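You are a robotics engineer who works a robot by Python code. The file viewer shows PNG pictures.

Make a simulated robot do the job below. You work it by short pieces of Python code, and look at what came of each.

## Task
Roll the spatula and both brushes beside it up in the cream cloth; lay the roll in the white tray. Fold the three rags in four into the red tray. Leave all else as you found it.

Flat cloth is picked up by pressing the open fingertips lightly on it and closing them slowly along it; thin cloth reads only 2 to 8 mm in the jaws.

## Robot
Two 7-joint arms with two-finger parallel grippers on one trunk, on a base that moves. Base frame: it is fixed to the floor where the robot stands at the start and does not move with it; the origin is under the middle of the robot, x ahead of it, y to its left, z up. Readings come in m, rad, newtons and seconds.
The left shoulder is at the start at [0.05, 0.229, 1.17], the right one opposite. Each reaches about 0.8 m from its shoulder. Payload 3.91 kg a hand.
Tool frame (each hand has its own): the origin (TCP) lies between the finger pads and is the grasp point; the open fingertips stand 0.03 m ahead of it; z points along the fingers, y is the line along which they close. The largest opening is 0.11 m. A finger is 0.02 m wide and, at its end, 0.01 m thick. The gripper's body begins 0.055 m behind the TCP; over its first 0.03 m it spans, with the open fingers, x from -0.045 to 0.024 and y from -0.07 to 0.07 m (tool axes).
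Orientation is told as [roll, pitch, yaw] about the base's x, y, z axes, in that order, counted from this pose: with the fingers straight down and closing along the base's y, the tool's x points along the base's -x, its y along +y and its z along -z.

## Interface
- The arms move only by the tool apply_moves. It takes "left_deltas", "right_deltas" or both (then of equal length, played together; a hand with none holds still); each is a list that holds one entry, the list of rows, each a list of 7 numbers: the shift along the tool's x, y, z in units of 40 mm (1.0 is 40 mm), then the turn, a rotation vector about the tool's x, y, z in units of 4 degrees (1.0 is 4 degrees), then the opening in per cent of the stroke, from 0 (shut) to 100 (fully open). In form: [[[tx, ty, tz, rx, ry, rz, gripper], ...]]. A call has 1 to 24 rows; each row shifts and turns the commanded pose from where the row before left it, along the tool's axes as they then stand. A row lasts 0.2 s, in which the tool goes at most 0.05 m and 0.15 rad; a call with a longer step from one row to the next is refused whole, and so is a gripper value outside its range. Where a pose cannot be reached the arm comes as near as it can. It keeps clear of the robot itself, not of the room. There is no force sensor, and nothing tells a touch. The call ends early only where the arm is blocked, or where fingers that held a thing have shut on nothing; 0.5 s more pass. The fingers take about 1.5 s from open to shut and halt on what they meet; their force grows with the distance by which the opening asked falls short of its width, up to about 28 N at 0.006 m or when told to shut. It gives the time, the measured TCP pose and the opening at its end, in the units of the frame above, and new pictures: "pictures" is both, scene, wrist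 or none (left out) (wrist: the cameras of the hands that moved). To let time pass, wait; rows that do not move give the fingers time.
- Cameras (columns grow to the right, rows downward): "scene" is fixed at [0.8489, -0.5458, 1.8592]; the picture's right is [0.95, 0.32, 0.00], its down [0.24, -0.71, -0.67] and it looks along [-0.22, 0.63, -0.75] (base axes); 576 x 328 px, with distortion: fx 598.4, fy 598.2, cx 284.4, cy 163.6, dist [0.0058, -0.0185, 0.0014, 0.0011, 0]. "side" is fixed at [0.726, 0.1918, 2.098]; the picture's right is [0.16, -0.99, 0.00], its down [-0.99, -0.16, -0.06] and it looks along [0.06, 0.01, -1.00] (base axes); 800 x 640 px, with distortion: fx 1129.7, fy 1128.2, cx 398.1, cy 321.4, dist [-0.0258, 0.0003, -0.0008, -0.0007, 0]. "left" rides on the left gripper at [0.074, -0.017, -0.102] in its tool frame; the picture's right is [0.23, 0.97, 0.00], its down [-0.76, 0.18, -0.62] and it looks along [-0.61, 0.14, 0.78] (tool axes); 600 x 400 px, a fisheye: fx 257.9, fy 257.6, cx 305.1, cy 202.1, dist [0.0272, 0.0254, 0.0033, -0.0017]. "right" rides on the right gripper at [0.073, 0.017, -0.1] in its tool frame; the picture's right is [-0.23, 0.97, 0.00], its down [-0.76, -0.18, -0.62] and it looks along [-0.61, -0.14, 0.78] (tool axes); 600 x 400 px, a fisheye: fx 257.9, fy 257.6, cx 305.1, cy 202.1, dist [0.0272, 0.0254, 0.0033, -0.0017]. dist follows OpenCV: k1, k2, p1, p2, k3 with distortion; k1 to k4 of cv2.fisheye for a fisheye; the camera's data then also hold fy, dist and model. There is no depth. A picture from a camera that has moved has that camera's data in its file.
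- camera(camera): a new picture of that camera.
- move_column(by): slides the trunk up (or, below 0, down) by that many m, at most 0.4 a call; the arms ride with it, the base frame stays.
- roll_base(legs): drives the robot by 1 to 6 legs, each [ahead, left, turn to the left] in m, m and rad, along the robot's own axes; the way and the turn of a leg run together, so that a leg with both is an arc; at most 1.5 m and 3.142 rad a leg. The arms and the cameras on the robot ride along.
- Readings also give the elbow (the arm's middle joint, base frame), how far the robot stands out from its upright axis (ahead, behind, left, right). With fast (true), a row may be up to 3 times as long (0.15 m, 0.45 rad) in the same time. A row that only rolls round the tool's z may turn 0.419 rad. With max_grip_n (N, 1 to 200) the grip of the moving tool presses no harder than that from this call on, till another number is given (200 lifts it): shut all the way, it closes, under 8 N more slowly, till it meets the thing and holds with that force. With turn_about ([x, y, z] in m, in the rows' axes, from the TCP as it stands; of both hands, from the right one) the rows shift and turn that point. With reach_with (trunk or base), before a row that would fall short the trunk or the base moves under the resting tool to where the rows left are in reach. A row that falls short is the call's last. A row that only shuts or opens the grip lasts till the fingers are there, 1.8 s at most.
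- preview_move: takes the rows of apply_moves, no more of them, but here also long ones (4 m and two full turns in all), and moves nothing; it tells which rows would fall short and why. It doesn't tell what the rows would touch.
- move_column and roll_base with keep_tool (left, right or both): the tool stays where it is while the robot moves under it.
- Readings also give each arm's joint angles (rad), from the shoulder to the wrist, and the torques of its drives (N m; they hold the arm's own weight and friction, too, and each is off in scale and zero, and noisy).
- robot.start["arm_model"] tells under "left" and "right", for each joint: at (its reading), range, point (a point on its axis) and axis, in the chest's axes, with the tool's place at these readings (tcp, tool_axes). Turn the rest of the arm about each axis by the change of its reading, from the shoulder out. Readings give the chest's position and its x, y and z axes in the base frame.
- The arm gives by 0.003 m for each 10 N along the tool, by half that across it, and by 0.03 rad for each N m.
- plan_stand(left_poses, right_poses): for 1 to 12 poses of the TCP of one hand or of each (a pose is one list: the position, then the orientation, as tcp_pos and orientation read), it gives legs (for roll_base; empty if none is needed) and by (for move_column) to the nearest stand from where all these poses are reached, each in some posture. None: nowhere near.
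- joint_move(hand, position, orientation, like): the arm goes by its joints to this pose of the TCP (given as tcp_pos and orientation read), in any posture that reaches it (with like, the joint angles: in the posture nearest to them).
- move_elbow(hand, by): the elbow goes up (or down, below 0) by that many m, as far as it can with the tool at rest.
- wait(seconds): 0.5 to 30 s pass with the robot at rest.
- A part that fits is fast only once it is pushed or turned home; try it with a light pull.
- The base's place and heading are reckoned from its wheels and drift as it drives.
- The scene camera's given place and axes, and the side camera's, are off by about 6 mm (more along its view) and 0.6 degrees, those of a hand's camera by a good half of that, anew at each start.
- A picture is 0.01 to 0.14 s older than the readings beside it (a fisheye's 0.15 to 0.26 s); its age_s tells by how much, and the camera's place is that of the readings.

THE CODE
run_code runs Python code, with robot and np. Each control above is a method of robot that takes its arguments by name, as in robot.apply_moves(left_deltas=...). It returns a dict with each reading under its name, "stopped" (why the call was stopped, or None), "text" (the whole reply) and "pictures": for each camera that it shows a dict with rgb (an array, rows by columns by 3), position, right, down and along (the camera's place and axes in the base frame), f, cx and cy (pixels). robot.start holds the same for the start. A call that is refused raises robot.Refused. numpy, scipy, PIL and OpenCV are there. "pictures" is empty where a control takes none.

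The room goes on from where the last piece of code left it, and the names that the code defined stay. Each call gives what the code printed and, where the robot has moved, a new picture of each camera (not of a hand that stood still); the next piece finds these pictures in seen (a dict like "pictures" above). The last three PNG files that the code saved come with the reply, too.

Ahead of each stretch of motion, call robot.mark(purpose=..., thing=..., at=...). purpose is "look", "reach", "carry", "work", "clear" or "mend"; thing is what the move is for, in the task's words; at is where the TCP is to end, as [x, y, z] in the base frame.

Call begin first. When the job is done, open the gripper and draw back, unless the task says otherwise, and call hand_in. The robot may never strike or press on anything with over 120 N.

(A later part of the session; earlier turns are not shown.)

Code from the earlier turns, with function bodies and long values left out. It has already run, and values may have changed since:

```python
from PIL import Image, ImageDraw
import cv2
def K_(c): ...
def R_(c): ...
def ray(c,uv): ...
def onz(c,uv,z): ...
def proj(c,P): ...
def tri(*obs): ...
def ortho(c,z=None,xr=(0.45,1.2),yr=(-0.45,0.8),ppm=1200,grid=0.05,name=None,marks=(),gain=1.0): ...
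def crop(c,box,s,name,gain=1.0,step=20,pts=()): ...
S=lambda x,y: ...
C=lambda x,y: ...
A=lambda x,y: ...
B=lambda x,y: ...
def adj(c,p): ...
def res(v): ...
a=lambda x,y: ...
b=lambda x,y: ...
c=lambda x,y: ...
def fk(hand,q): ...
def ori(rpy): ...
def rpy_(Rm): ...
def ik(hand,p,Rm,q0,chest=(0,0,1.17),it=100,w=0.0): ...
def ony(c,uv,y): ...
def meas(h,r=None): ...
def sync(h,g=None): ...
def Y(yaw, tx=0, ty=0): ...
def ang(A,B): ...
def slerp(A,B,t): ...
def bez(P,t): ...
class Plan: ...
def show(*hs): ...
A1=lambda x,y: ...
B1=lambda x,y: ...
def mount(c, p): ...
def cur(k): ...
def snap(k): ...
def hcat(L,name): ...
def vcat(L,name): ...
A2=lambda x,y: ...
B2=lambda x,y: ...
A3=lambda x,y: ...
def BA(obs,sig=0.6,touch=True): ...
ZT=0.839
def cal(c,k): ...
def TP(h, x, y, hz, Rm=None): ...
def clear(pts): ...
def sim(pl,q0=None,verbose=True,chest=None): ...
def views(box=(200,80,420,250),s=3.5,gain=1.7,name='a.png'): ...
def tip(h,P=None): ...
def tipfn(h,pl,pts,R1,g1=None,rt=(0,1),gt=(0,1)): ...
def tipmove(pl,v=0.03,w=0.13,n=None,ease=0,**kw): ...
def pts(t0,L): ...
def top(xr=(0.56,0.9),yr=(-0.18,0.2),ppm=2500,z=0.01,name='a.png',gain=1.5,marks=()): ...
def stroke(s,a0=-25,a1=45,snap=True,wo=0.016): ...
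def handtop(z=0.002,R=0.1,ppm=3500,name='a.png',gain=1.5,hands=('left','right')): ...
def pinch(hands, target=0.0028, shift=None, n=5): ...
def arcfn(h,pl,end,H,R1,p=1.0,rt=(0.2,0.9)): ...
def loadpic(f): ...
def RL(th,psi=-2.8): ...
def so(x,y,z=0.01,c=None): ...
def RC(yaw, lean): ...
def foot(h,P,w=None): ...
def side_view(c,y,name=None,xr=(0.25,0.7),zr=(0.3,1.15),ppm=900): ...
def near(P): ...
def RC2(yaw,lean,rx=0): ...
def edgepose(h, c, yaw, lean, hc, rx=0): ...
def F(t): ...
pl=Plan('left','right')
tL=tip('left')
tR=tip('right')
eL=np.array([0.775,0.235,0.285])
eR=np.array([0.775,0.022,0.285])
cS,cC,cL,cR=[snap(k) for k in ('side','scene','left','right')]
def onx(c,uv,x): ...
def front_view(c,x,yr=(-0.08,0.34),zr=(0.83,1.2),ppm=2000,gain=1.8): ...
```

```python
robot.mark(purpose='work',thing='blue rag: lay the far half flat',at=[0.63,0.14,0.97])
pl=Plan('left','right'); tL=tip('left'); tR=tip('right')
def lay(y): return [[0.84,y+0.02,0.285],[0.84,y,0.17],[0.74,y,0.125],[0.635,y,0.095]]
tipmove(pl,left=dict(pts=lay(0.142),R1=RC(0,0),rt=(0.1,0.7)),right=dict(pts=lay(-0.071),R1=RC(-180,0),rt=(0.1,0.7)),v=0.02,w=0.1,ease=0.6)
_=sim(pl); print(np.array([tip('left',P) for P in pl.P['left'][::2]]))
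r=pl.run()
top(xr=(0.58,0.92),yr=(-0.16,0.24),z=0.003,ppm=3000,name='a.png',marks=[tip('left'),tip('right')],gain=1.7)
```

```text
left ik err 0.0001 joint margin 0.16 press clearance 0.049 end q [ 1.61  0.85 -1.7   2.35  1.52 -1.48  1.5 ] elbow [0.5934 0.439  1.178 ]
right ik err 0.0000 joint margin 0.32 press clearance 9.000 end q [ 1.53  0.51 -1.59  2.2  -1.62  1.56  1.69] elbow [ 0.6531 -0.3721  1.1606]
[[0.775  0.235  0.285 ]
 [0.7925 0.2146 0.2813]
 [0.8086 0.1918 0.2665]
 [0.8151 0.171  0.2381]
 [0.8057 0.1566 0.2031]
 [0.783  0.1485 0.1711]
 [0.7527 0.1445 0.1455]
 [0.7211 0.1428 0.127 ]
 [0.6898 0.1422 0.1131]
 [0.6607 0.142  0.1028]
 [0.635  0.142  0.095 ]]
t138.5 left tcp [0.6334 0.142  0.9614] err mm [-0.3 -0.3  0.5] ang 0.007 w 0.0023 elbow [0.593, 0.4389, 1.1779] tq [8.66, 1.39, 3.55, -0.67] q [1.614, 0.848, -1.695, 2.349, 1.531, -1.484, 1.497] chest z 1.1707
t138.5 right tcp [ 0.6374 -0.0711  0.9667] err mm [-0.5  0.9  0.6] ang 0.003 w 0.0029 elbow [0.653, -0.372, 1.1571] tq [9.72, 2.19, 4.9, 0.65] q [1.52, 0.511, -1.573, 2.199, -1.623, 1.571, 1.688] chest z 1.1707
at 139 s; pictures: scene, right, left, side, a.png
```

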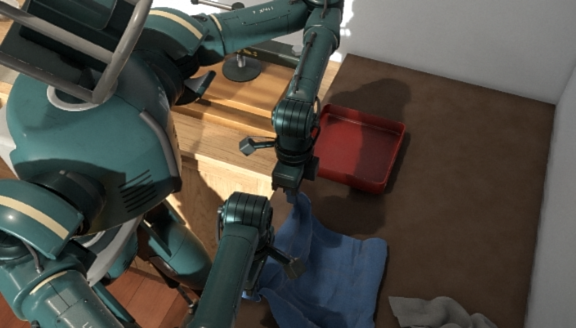

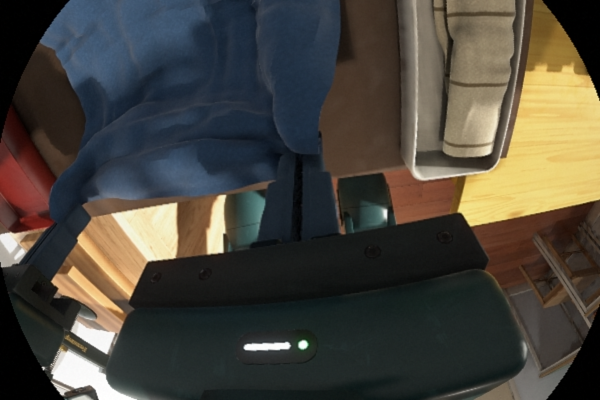

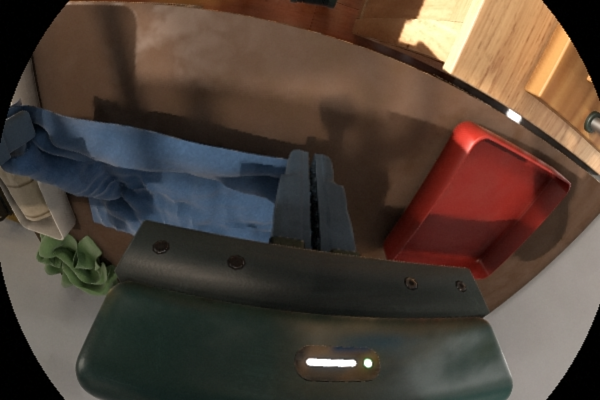

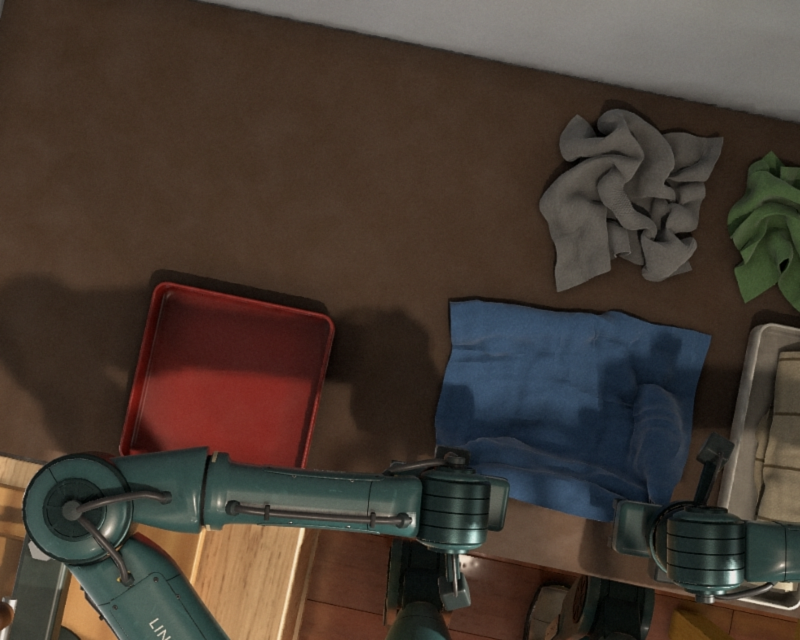

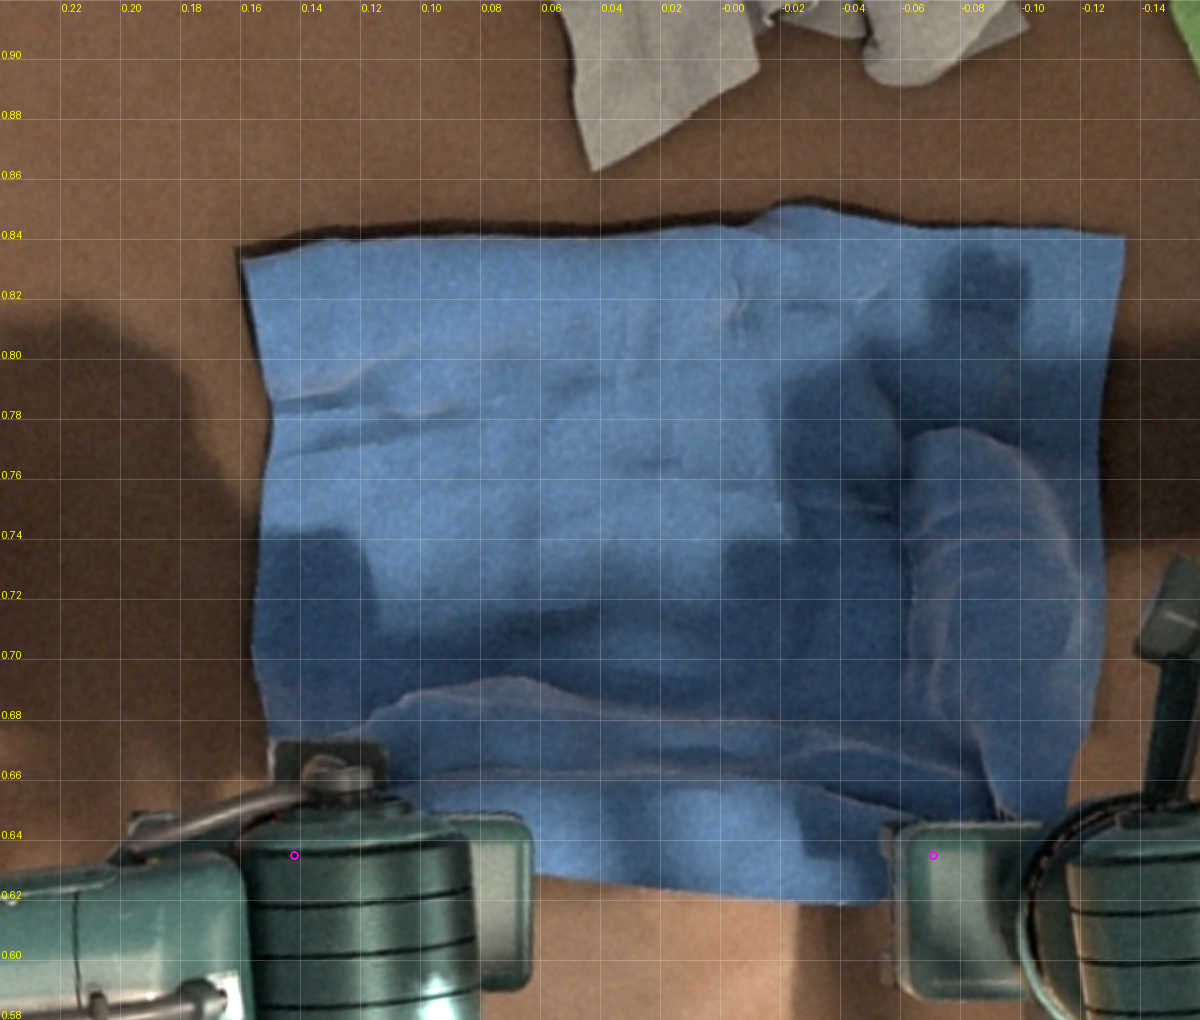

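```python
robot.mark(purpose='work',thing='blue rag: first fold',at=[0.81,0.125,0.885])
pl=Plan('left','right')
tipmove(pl,left=dict(pts=[[0.70,0.135,0.115],[0.78,0.126,0.075],[0.805,0.125,0.022]],R1=RC(0,-25),rt=(0.2,0.95)),right=dict(pts=[[0.70,-0.078,0.115],[0.785,-0.087,0.075],[0.811,-0.088,0.022]],R1=RC(-180,25),rt=(0.2,0.95)),v=0.018,w=0.1,ease=0.6)
_=sim(pl)
r=pl.run()
top(xr=(0.62,0.9),yr=(-0.18,0.22),z=0.003,ppm=3000,name='a.png',marks=[tip('left'),tip('right')],gain=1.7)
views(box=(100,0,500,260),s=2,gain=1.9,name='b.png')
```

```text
left ik err 0.0002 joint margin 0.16 press clearance 0.080 end q [ 1.43  0.35 -1.71  1.08  1.83 -1.67  0.72] elbow [0.6677 0.308  1.1259]
right ik err 0.0002 joint margin 0.27 press clearance 9.000 end q [ 1.38  0.18 -1.6   0.92 -1.39  1.73  0.75] elbow [ 0.6758 -0.275   1.1124]
t142.0 left tcp [0.8165 0.1257 0.8851] err mm [0.1 0.4 0. ] ang 0.002 w 0.0021 elbow [0.6682, 0.308, 1.1231] tq [15.29, 0.52, 4.31, -0.58] q [1.424, 0.353, -1.696, 1.079, 1.824, -1.679, 0.721] chest z 1.1691
t142.0 right tcp [ 0.8263 -0.0882  0.8906] err mm [-0.3  0.8  0.3] ang 0.005 w 0.0027 elbow [0.6761, -0.2749, 1.112] tq [14.68, 2.1, 4.29, 0.4] q [1.386, 0.182, -1.599, 0.92, -1.386, 1.735, 0.745] chest z 1.1691
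at 142 s; pictures: scene, right, left, side, a.png, b.png
```

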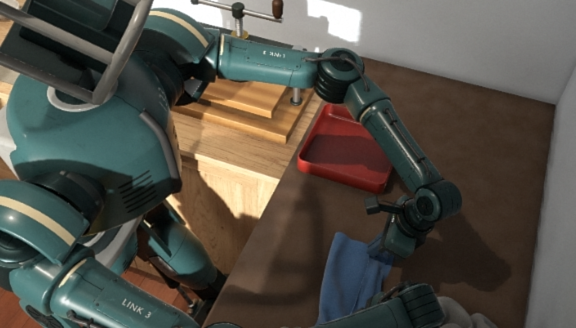

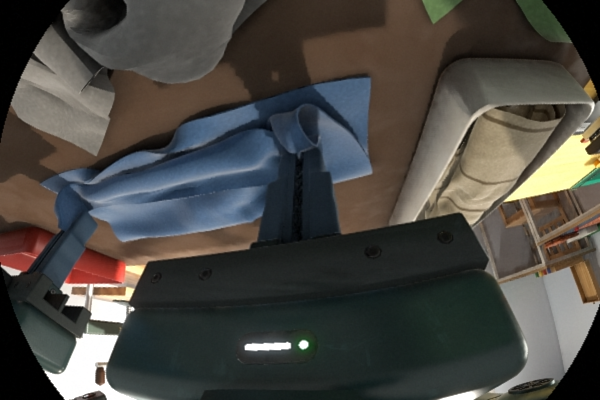

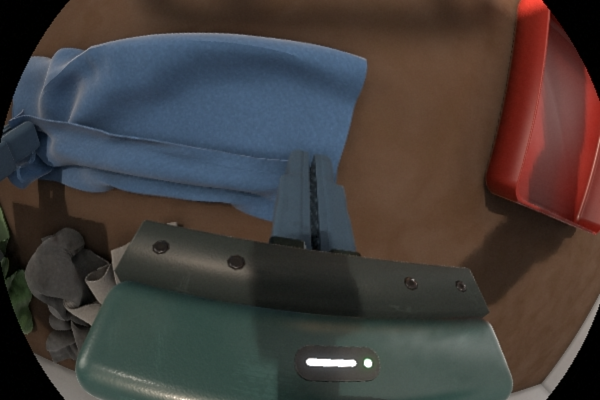

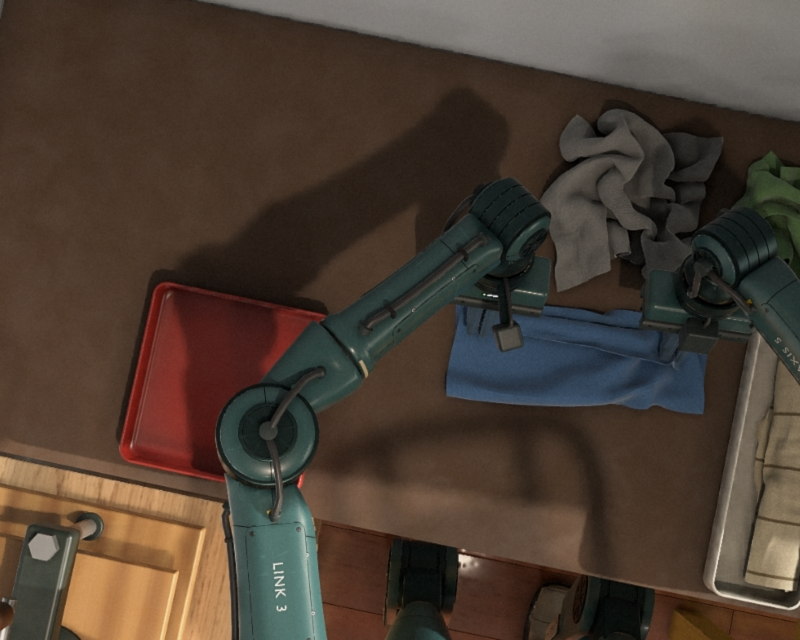

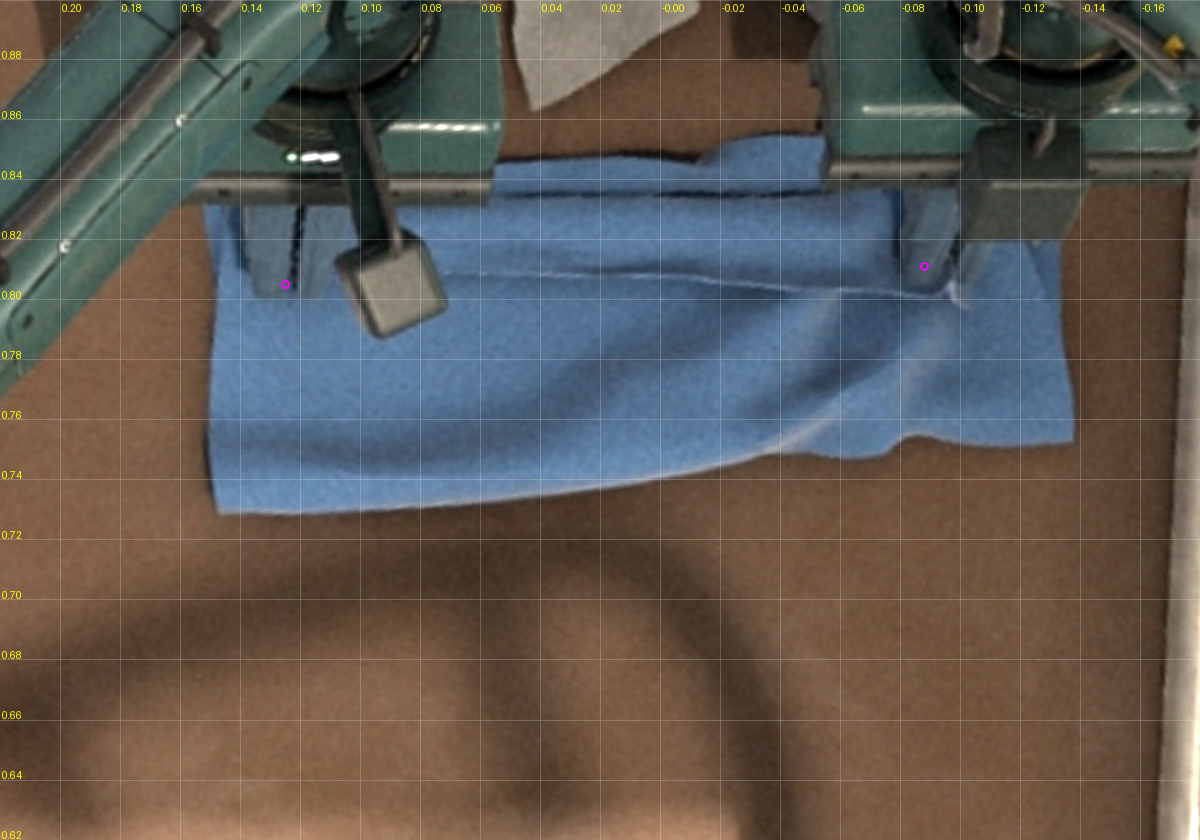

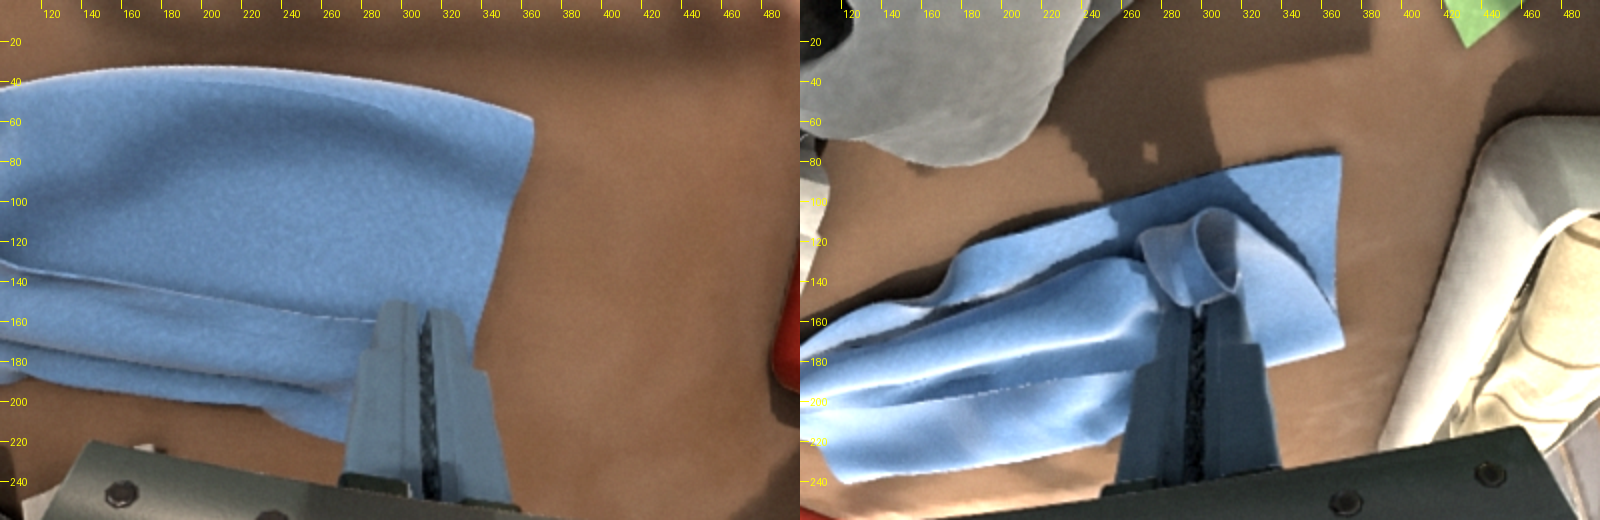

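```python
robot.mark(purpose='mend',thing='blue rag: lay the free half on the near side',at=[0.81,0.13,0.97])
pl=Plan('left','right')
def up(y): return [[0.78,y,0.12],[0.70,y,0.26],[0.618,y,0.262]]
tipmove(pl,left=dict(pts=up(0.130),R1=RC(0,14)),right=dict(pts=up(-0.084),R1=RC(-180,-14)),v=0.028,w=0.1,ease=0.8)
_=sim(pl); r_=pl.preview()
if 'every row is in reach' in r_['text']:
    r=pl.run()
    crop(snap('scene'),(180,100,400,328),4,'a.png',gain=1.6)
```

```text
left ik err 0.0000 joint margin 0.10 press clearance 0.125 end q [ 2.02  0.8  -1.38  2.42  1.93 -1.68  1.65] elbow [0.5787 0.4283 1.2736]
right ik err 0.0001 joint margin 0.22 press clearance 9.000 end q [ 1.93  0.52 -1.3   2.29 -1.27  1.75  1.81] elbow [ 0.6316 -0.3754  1.2727]
15 rows; preview (every 1): every row is in reach
t145.5 left tcp [0.6096 0.1307 1.1267] err mm [ 0.1  0.4 -0.3] ang 0.010 w 0.0023 elbow [0.577, 0.43, 1.2741] tq [7.12, 0.01, 2.84, -3.54] q [2.023, 0.806, -1.382, 2.424, 1.918, -1.672, 1.646] chest z 1.171
t145.5 right tcp [ 0.6133 -0.0844  1.1326] err mm [-0.4  0.6  0.4] ang 0.007 w 0.0027 elbow [0.631, -0.376, 1.2751] tq [8.62, 2.3, 4.12, -2.37] q [1.934, 0.522, -1.304, 2.299, -1.281, 1.737, 1.813] chest z 1.171
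at 147 s; pictures: scene, right, left, side, a.png
```

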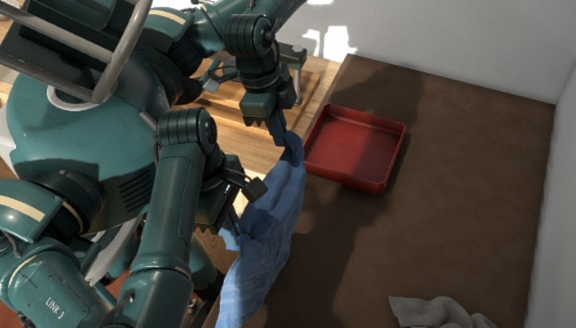

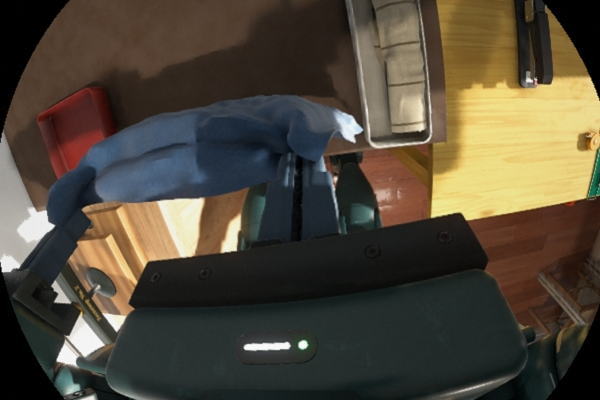

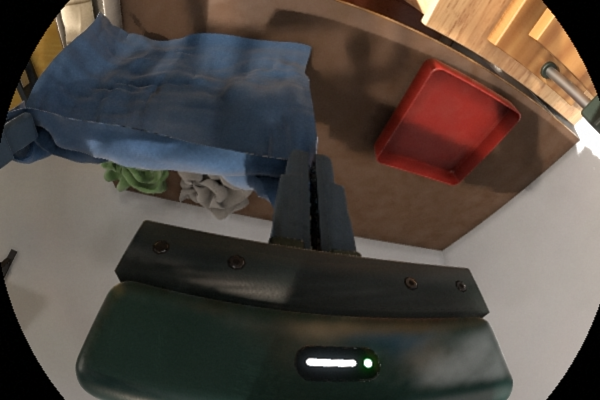

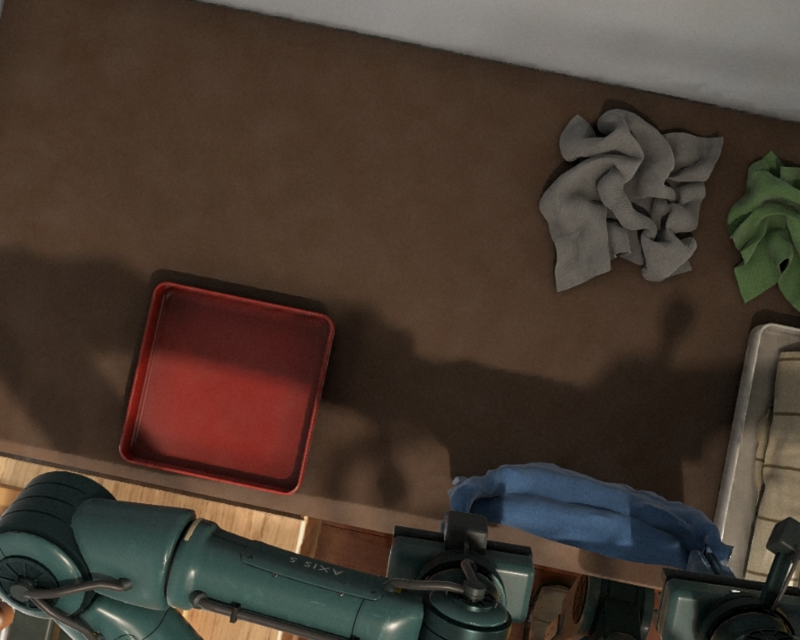

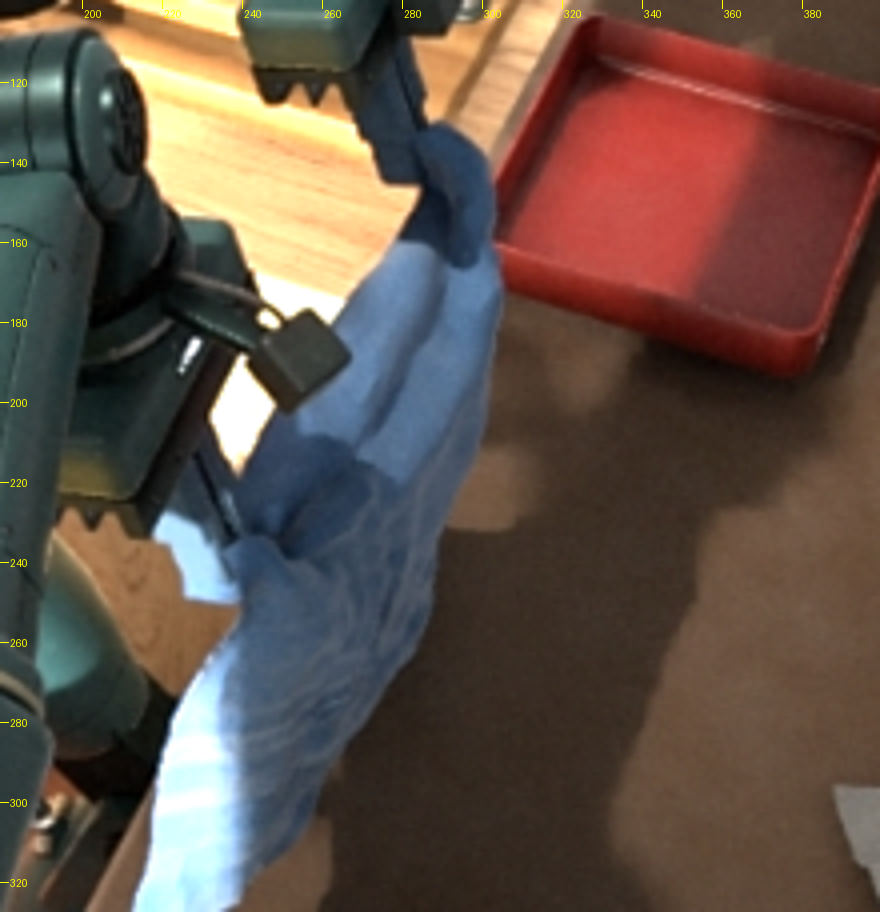

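```python
robot.mark(purpose='work',thing='blue rag: lay the free half flat',at=[0.82,0.14,0.96])
pl=Plan('left','right')
def lay(y): return [[0.622,y,0.20],[0.72,y,0.135],[0.825,y,0.10]]
tipmove(pl,left=dict(pts=lay(0.143),R1=RC(0,-10)),right=dict(pts=lay(-0.073),R1=RC(-180,10)),v=0.02,w=0.1,ease=0.6)
_=sim(pl)
r=pl.run()
top(xr=(0.58,0.9),yr=(-0.17,0.23),z=0.003,ppm=3000,name='a.png',marks=[tip('left'),tip('right')],gain=1.7)
```

```text
left ik err 0.0001 joint margin 0.09 press clearance 0.101 end q [ 1.59  0.52 -1.66  1.39  1.73 -1.61  0.86] elbow [0.652  0.3576 1.1748]
right ik err 0.0001 joint margin 0.22 press clearance 9.000 end q [ 1.54  0.29 -1.57  1.24 -1.45  1.66  0.96] elbow [ 0.6762 -0.307   1.1628]
t152.1 left tcp [0.8284 0.1428 0.9666] err mm [-0.5 -0.5  1.2] ang 0.009 w 0.0021 elbow [0.651, 0.3579, 1.1752] tq [14.35, 1.76, 4.55, -1.09] q [1.595, 0.525, -1.662, 1.391, 1.742, -1.606, 0.855] chest z 1.1704
t152.1 right tcp [ 0.832  -0.0733  0.9719] err mm [-1.1  0.7  1.3] ang 0.005 w 0.0027 elbow [0.676, -0.3072, 1.1609] tq [14.22, 2.84, 5.02, 0.12] q [1.539, 0.29, -1.555, 1.248, -1.457, 1.663, 0.965] chest z 1.1704
at 152 s; pictures: scene, right, left, side, a.png
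```

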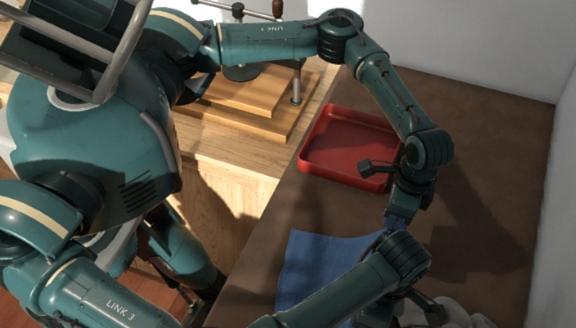

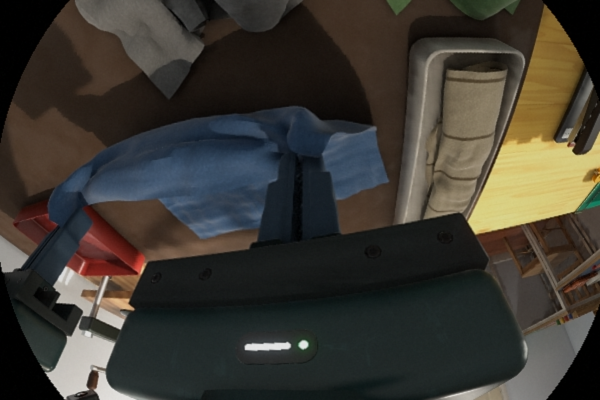

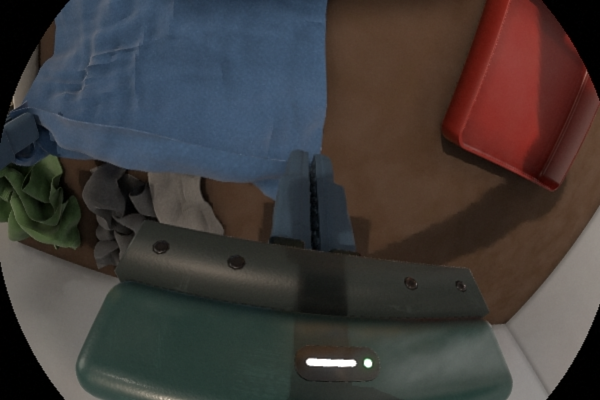

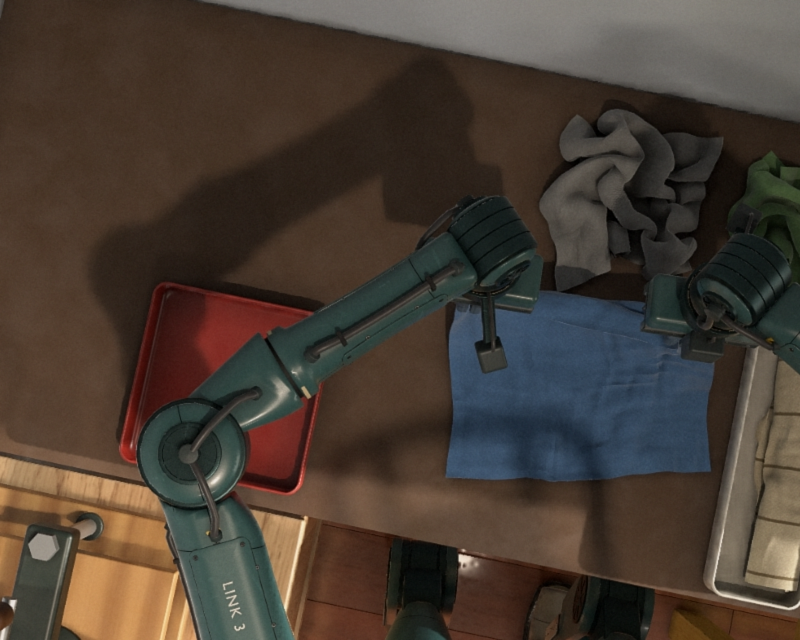

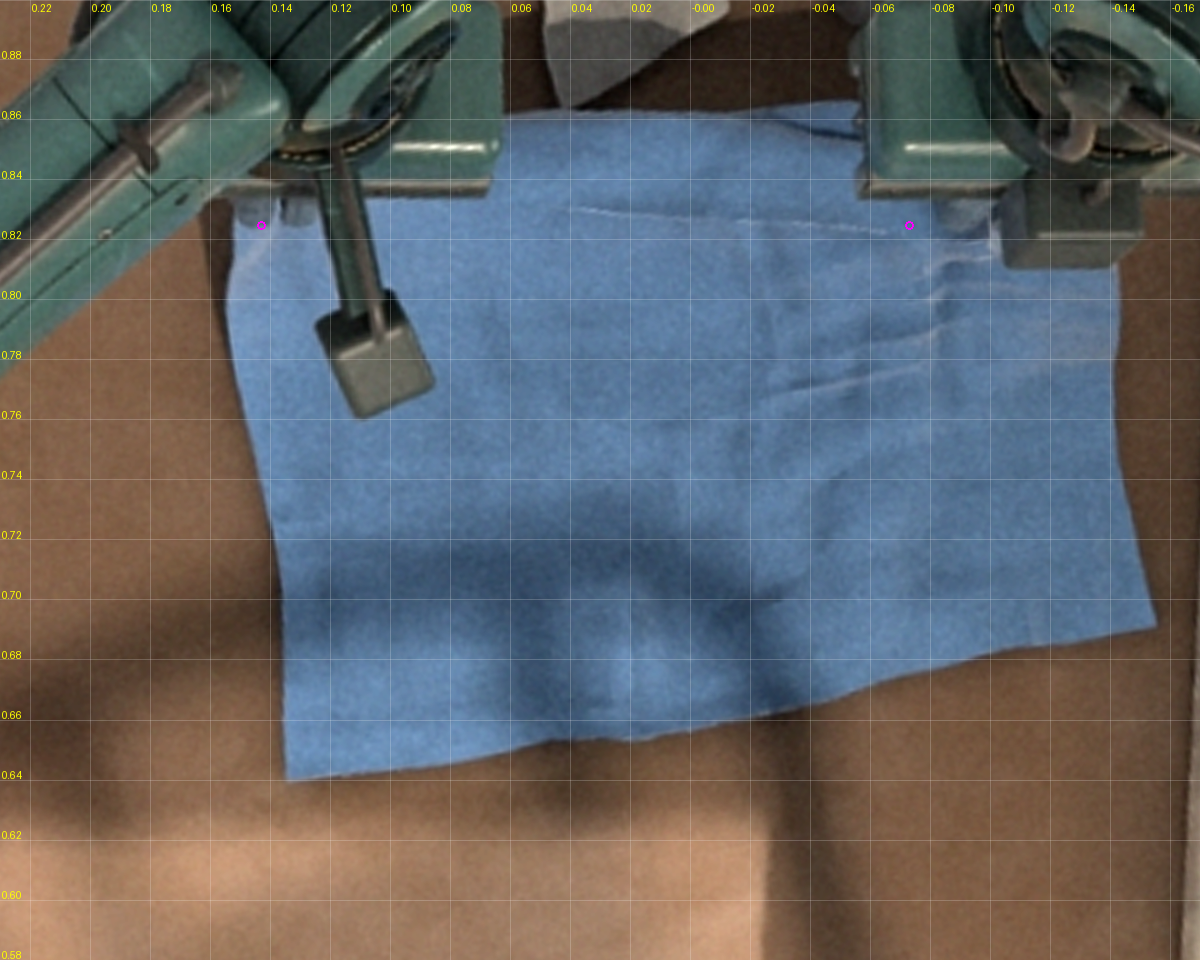

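```python
robot.mark(purpose='work',thing='blue rag: first fold',at=[0.657,0.108,0.88])
pl=Plan('left','right')
tipmove(pl,left=dict(pts=[[0.76,0.128,0.11],[0.68,0.112,0.07],[0.660,0.109,0.02]],R1=RC(8,8)),right=dict(pts=[[0.79,-0.085,0.11],[0.725,-0.099,0.07],[0.705,-0.102,0.02]],R1=RC(-172,-8)),v=0.018,w=0.1,ease=0.6)
_=sim(pl)
r=pl.run()
top(xr=(0.6,0.88),yr=(-0.18,0.22),z=0.003,ppm=3000,name='a.png',marks=[tip('left'),tip('right')],gain=1.7)
handtop(z=0.005,R=0.11,ppm=3300,gain=1.9,name='b.png')
```

```text
left ik err 0.0001 joint margin 0.25 press clearance 0.120 end q [ 1.48  0.67 -1.85  2.26  1.16 -1.39  1.8 ] elbow [0.6264 0.3978 1.1423]
right ik err 0.0001 joint margin 0.34 press clearance 9.000 end q [ 1.42  0.61 -1.72  2.08 -1.94  1.4   1.37] elbow [ 0.6341 -0.4007  1.1271]
t155.1 left tcp [0.6542 0.1085 0.8862] err mm [-0.4 -0.2  0.6] ang 0.010 w 0.0021 elbow [0.6251, 0.4, 1.1402] tq [8.89, 0.65, 3.59, 0.28] q [1.477, 0.681, -1.841, 2.269, 1.157, -1.389, 1.787] chest z 1.1687
t155.1 right tcp [ 0.7039 -0.1024  0.8916] err mm [0.1 1.2 0.8] ang 0.004 w 0.0027 elbow [0.635, -0.4, 1.1279] tq [10.37, 1.7, 5.07, 0.73] q [1.429, 0.611, -1.726, 2.077, -1.923, 1.395, 1.375] chest z 1.1687
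at 155 s; pictures: scene, right, left, side, a.png, b.png
```

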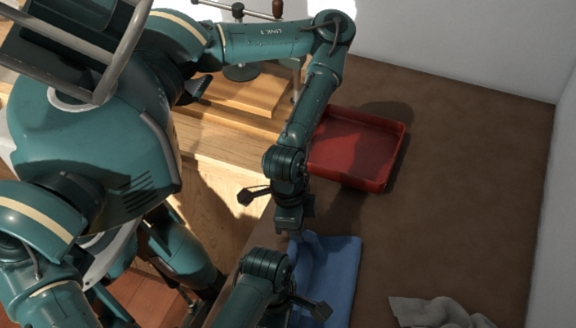

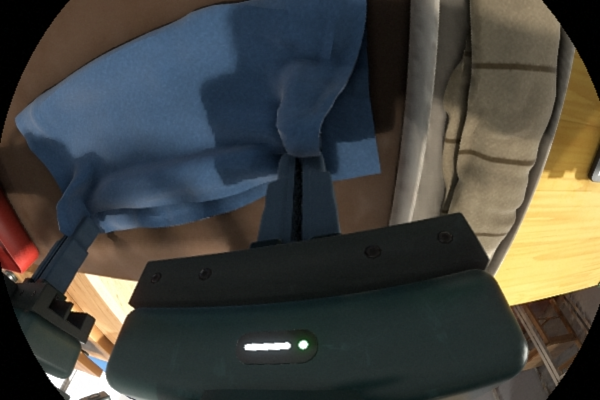

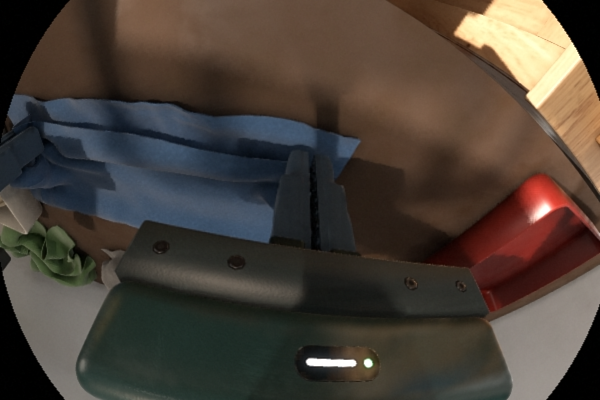

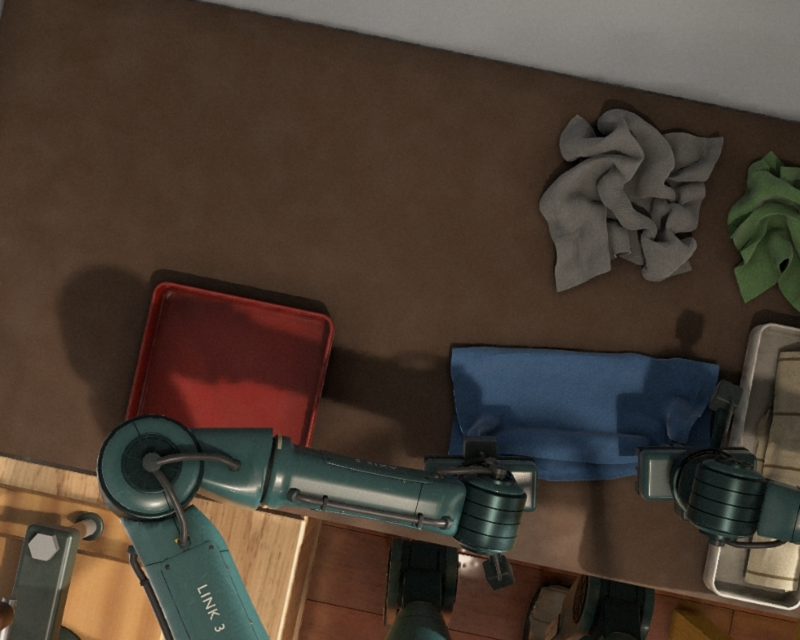

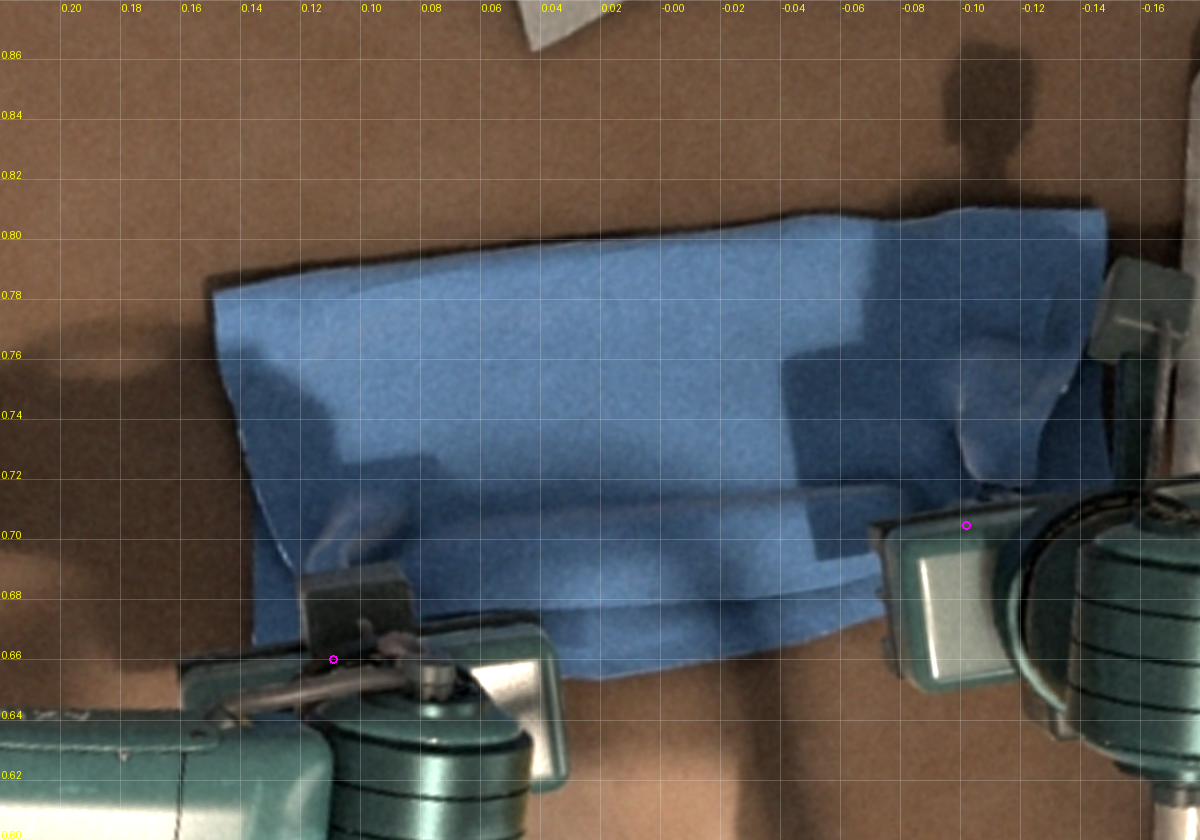

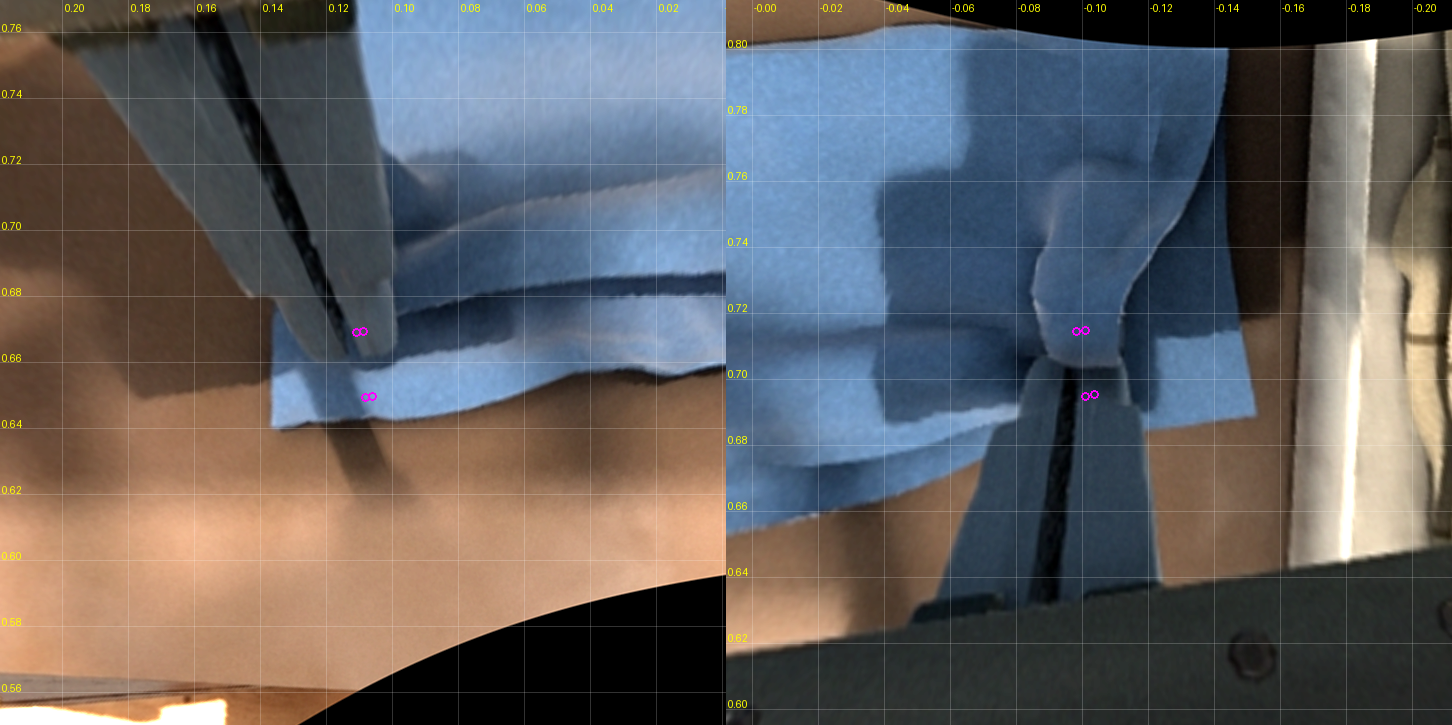

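```python
pl=Plan('left','right').to(left=dict(d=[-0.019,-0.001,-0.008]),right=dict(d=[-0.007,-0.002,-0.008]),n=3)
r=pl.run()
robot.mark(purpose='clear',thing='blue rag',at=[0.64,0.11,0.91])
pl=Plan('left','right').to(left=dict(d=[-0.002,0.008,0.0],g=0.04),right=dict(d=[-0.002,-0.008,0.0],g=0.04),n=4).to(left=dict(d=[-0.006,0.003,0.04]),right=dict(d=[-0.006,-0.002,0.04]),n=3)
r=pl.run()
top(xr=(0.6,0.88),yr=(-0.18,0.22),z=0.003,ppm=3000,name='a.png',gain=1.7)
handtop(z=0.005,R=0.11,ppm=3300,gain=1.9,name='b.png')
```

```text
t156.2 left tcp [0.6361 0.1078 0.8781] err mm [0.5 0.1 0.5] ang 0.012 w 0.0023 elbow [0.6248, 0.398, 1.136] tq [8.5, 1.13, 2.85, 1.12] q [1.456, 0.674, -1.878, 2.313, 1.101, -1.386, 1.852] chest z 1.171
t156.2 right tcp [ 0.696  -0.1039  0.8831] err mm [-0.8  1.7  0.3] ang 0.006 w 0.0027 elbow [0.6329, -0.401, 1.125] tq [10.1, 3.04, 4.67, 0.61] q [1.407, 0.616, -1.744, 2.093, -1.957, 1.382, 1.393] chest z 1.171
t158.2 left tcp [0.6275 0.12   0.9179] err mm [-0.1  1.3  0.3] ang 0.005 w 0.0401 elbow [0.6161, 0.413, 1.156] tq [8.97, -0.3, 4.08, 0.63] q [1.532, 0.733, -1.808, 2.4, 1.218, -1.45, 1.85] chest z 1.1706
t158.2 right tcp [ 0.6877 -0.1153  0.9231] err mm [-1.1  0.3  0.3] ang 0.006 w 0.0405 elbow [0.6261, -0.416, 1.1481] tq [9.59, 0.85, 5.54, 0.65] q [1.492, 0.675, -1.703, 2.183, -1.868, 1.428, 1.401] chest z 1.1706
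at 158 s; pictures: scene, right, left, side, a.png, b.png
```

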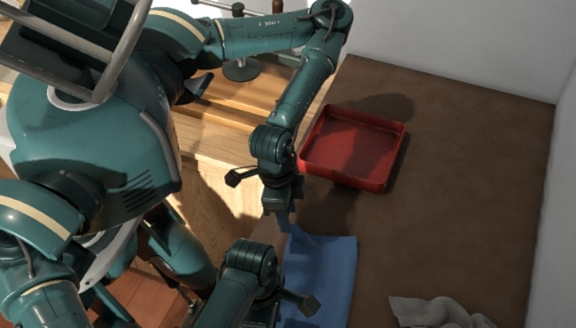

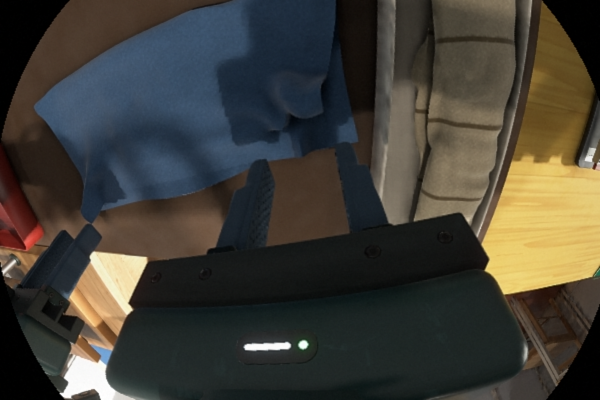

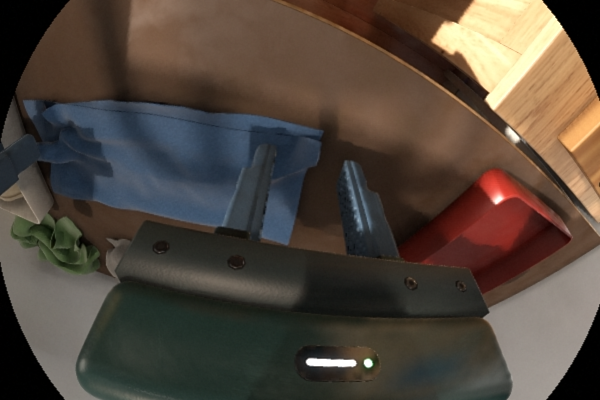

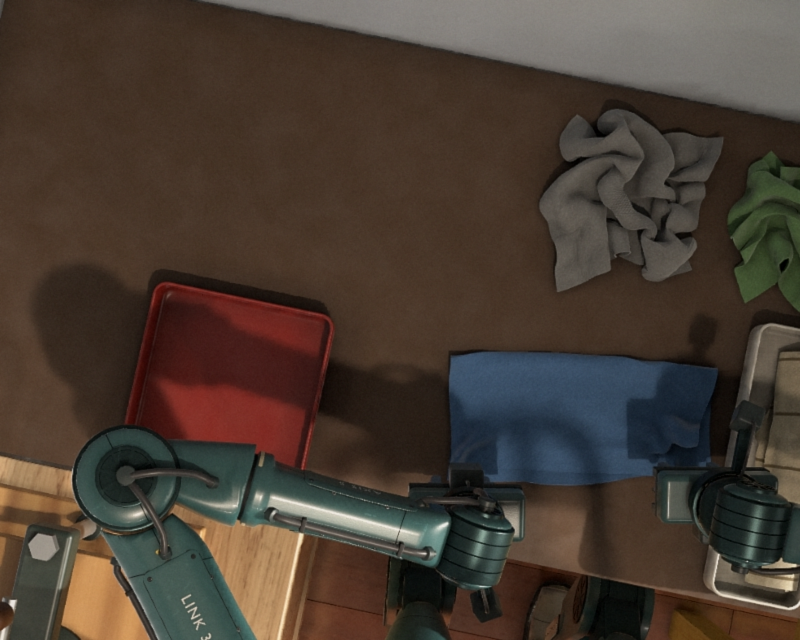

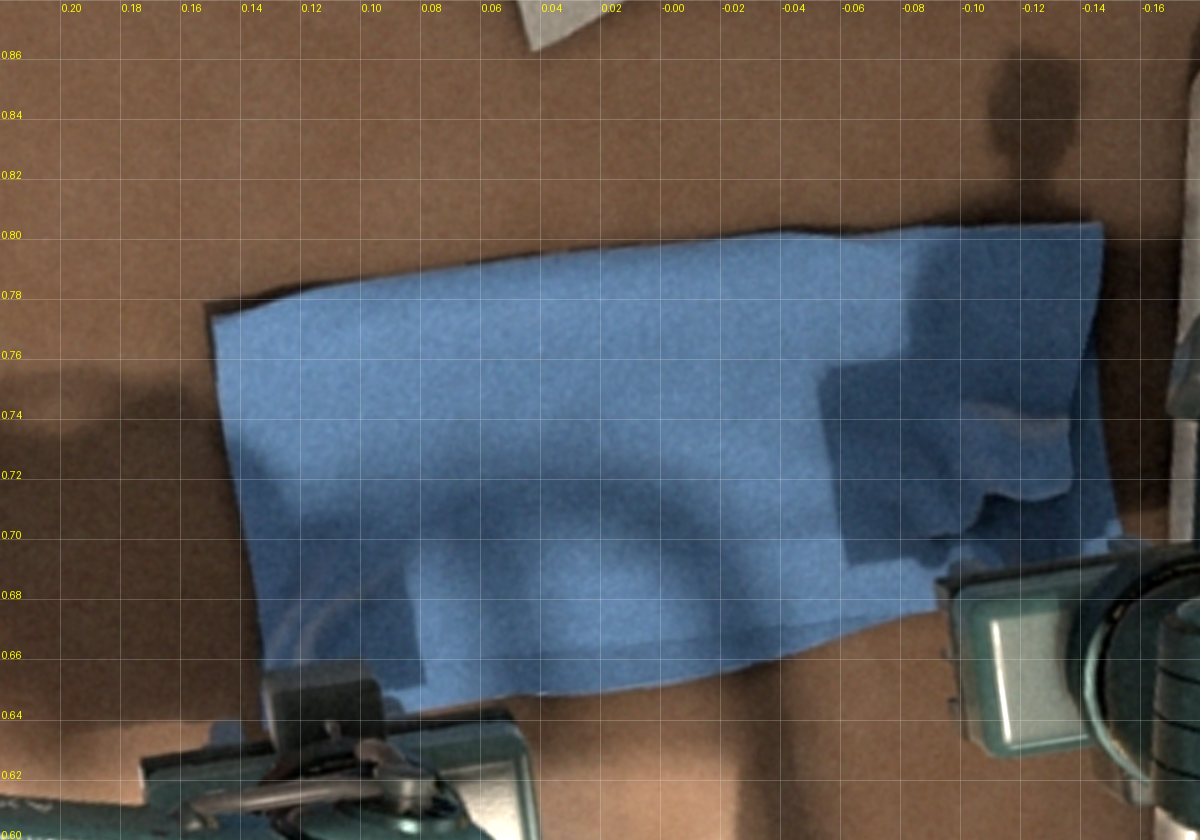

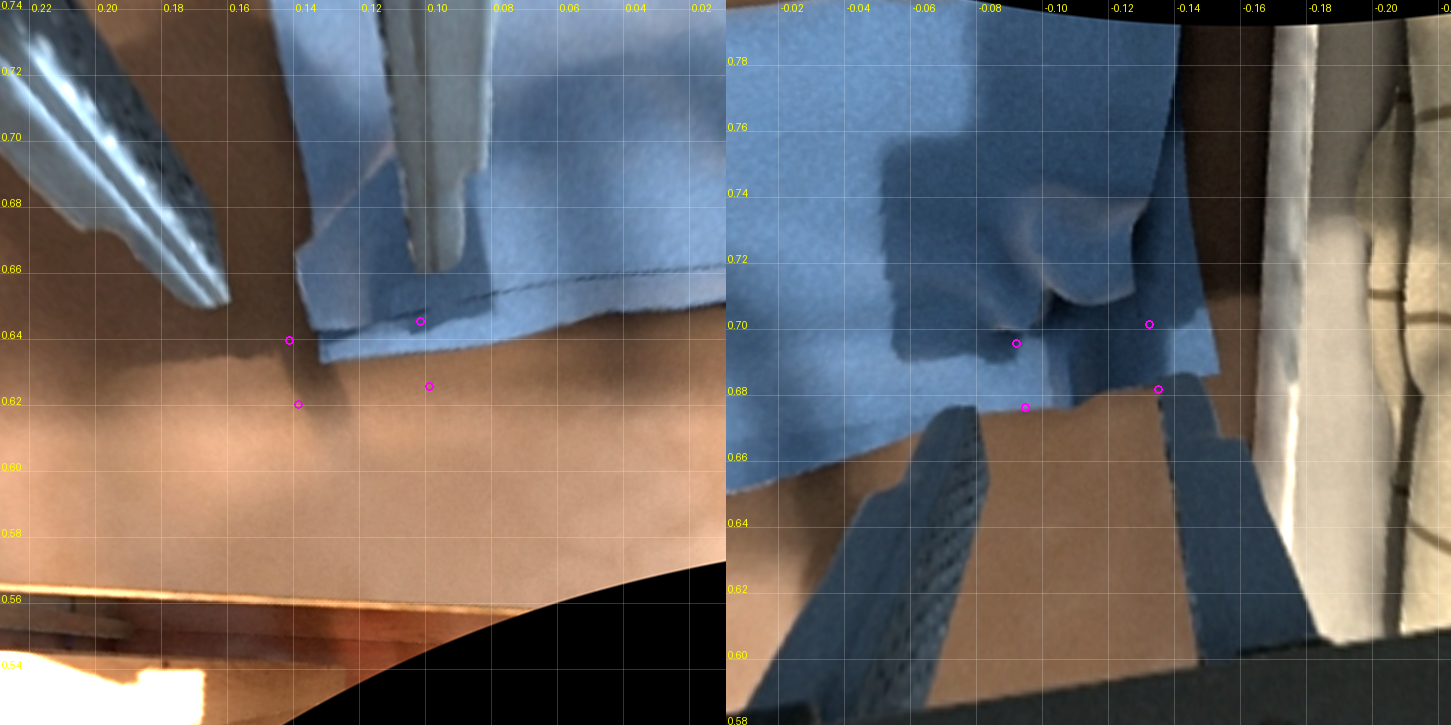

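```python
def sharp(k,box,s,gain):
    c=snap(k); im=c['rgb'][box[1]:box[3],box[0]:box[2]].astype(float); 
    lo,hi=np.percentile(im,1),np.percentile(im,97); full=np.clip((c['rgb']-lo)/(hi-lo),0,1)**0.8*255
    return crop(full.astype(np.uint8),box,s,None,step=10)
hcat([sharp('right',(250,50,370,170),7,2),sharp('left',(10,90,120,200),7,2)],'a.png')
sharp('side',(640,390,725,475),8,2).save('b.png')
```

```text
at 158 s; pictures: a.png, b.png
```

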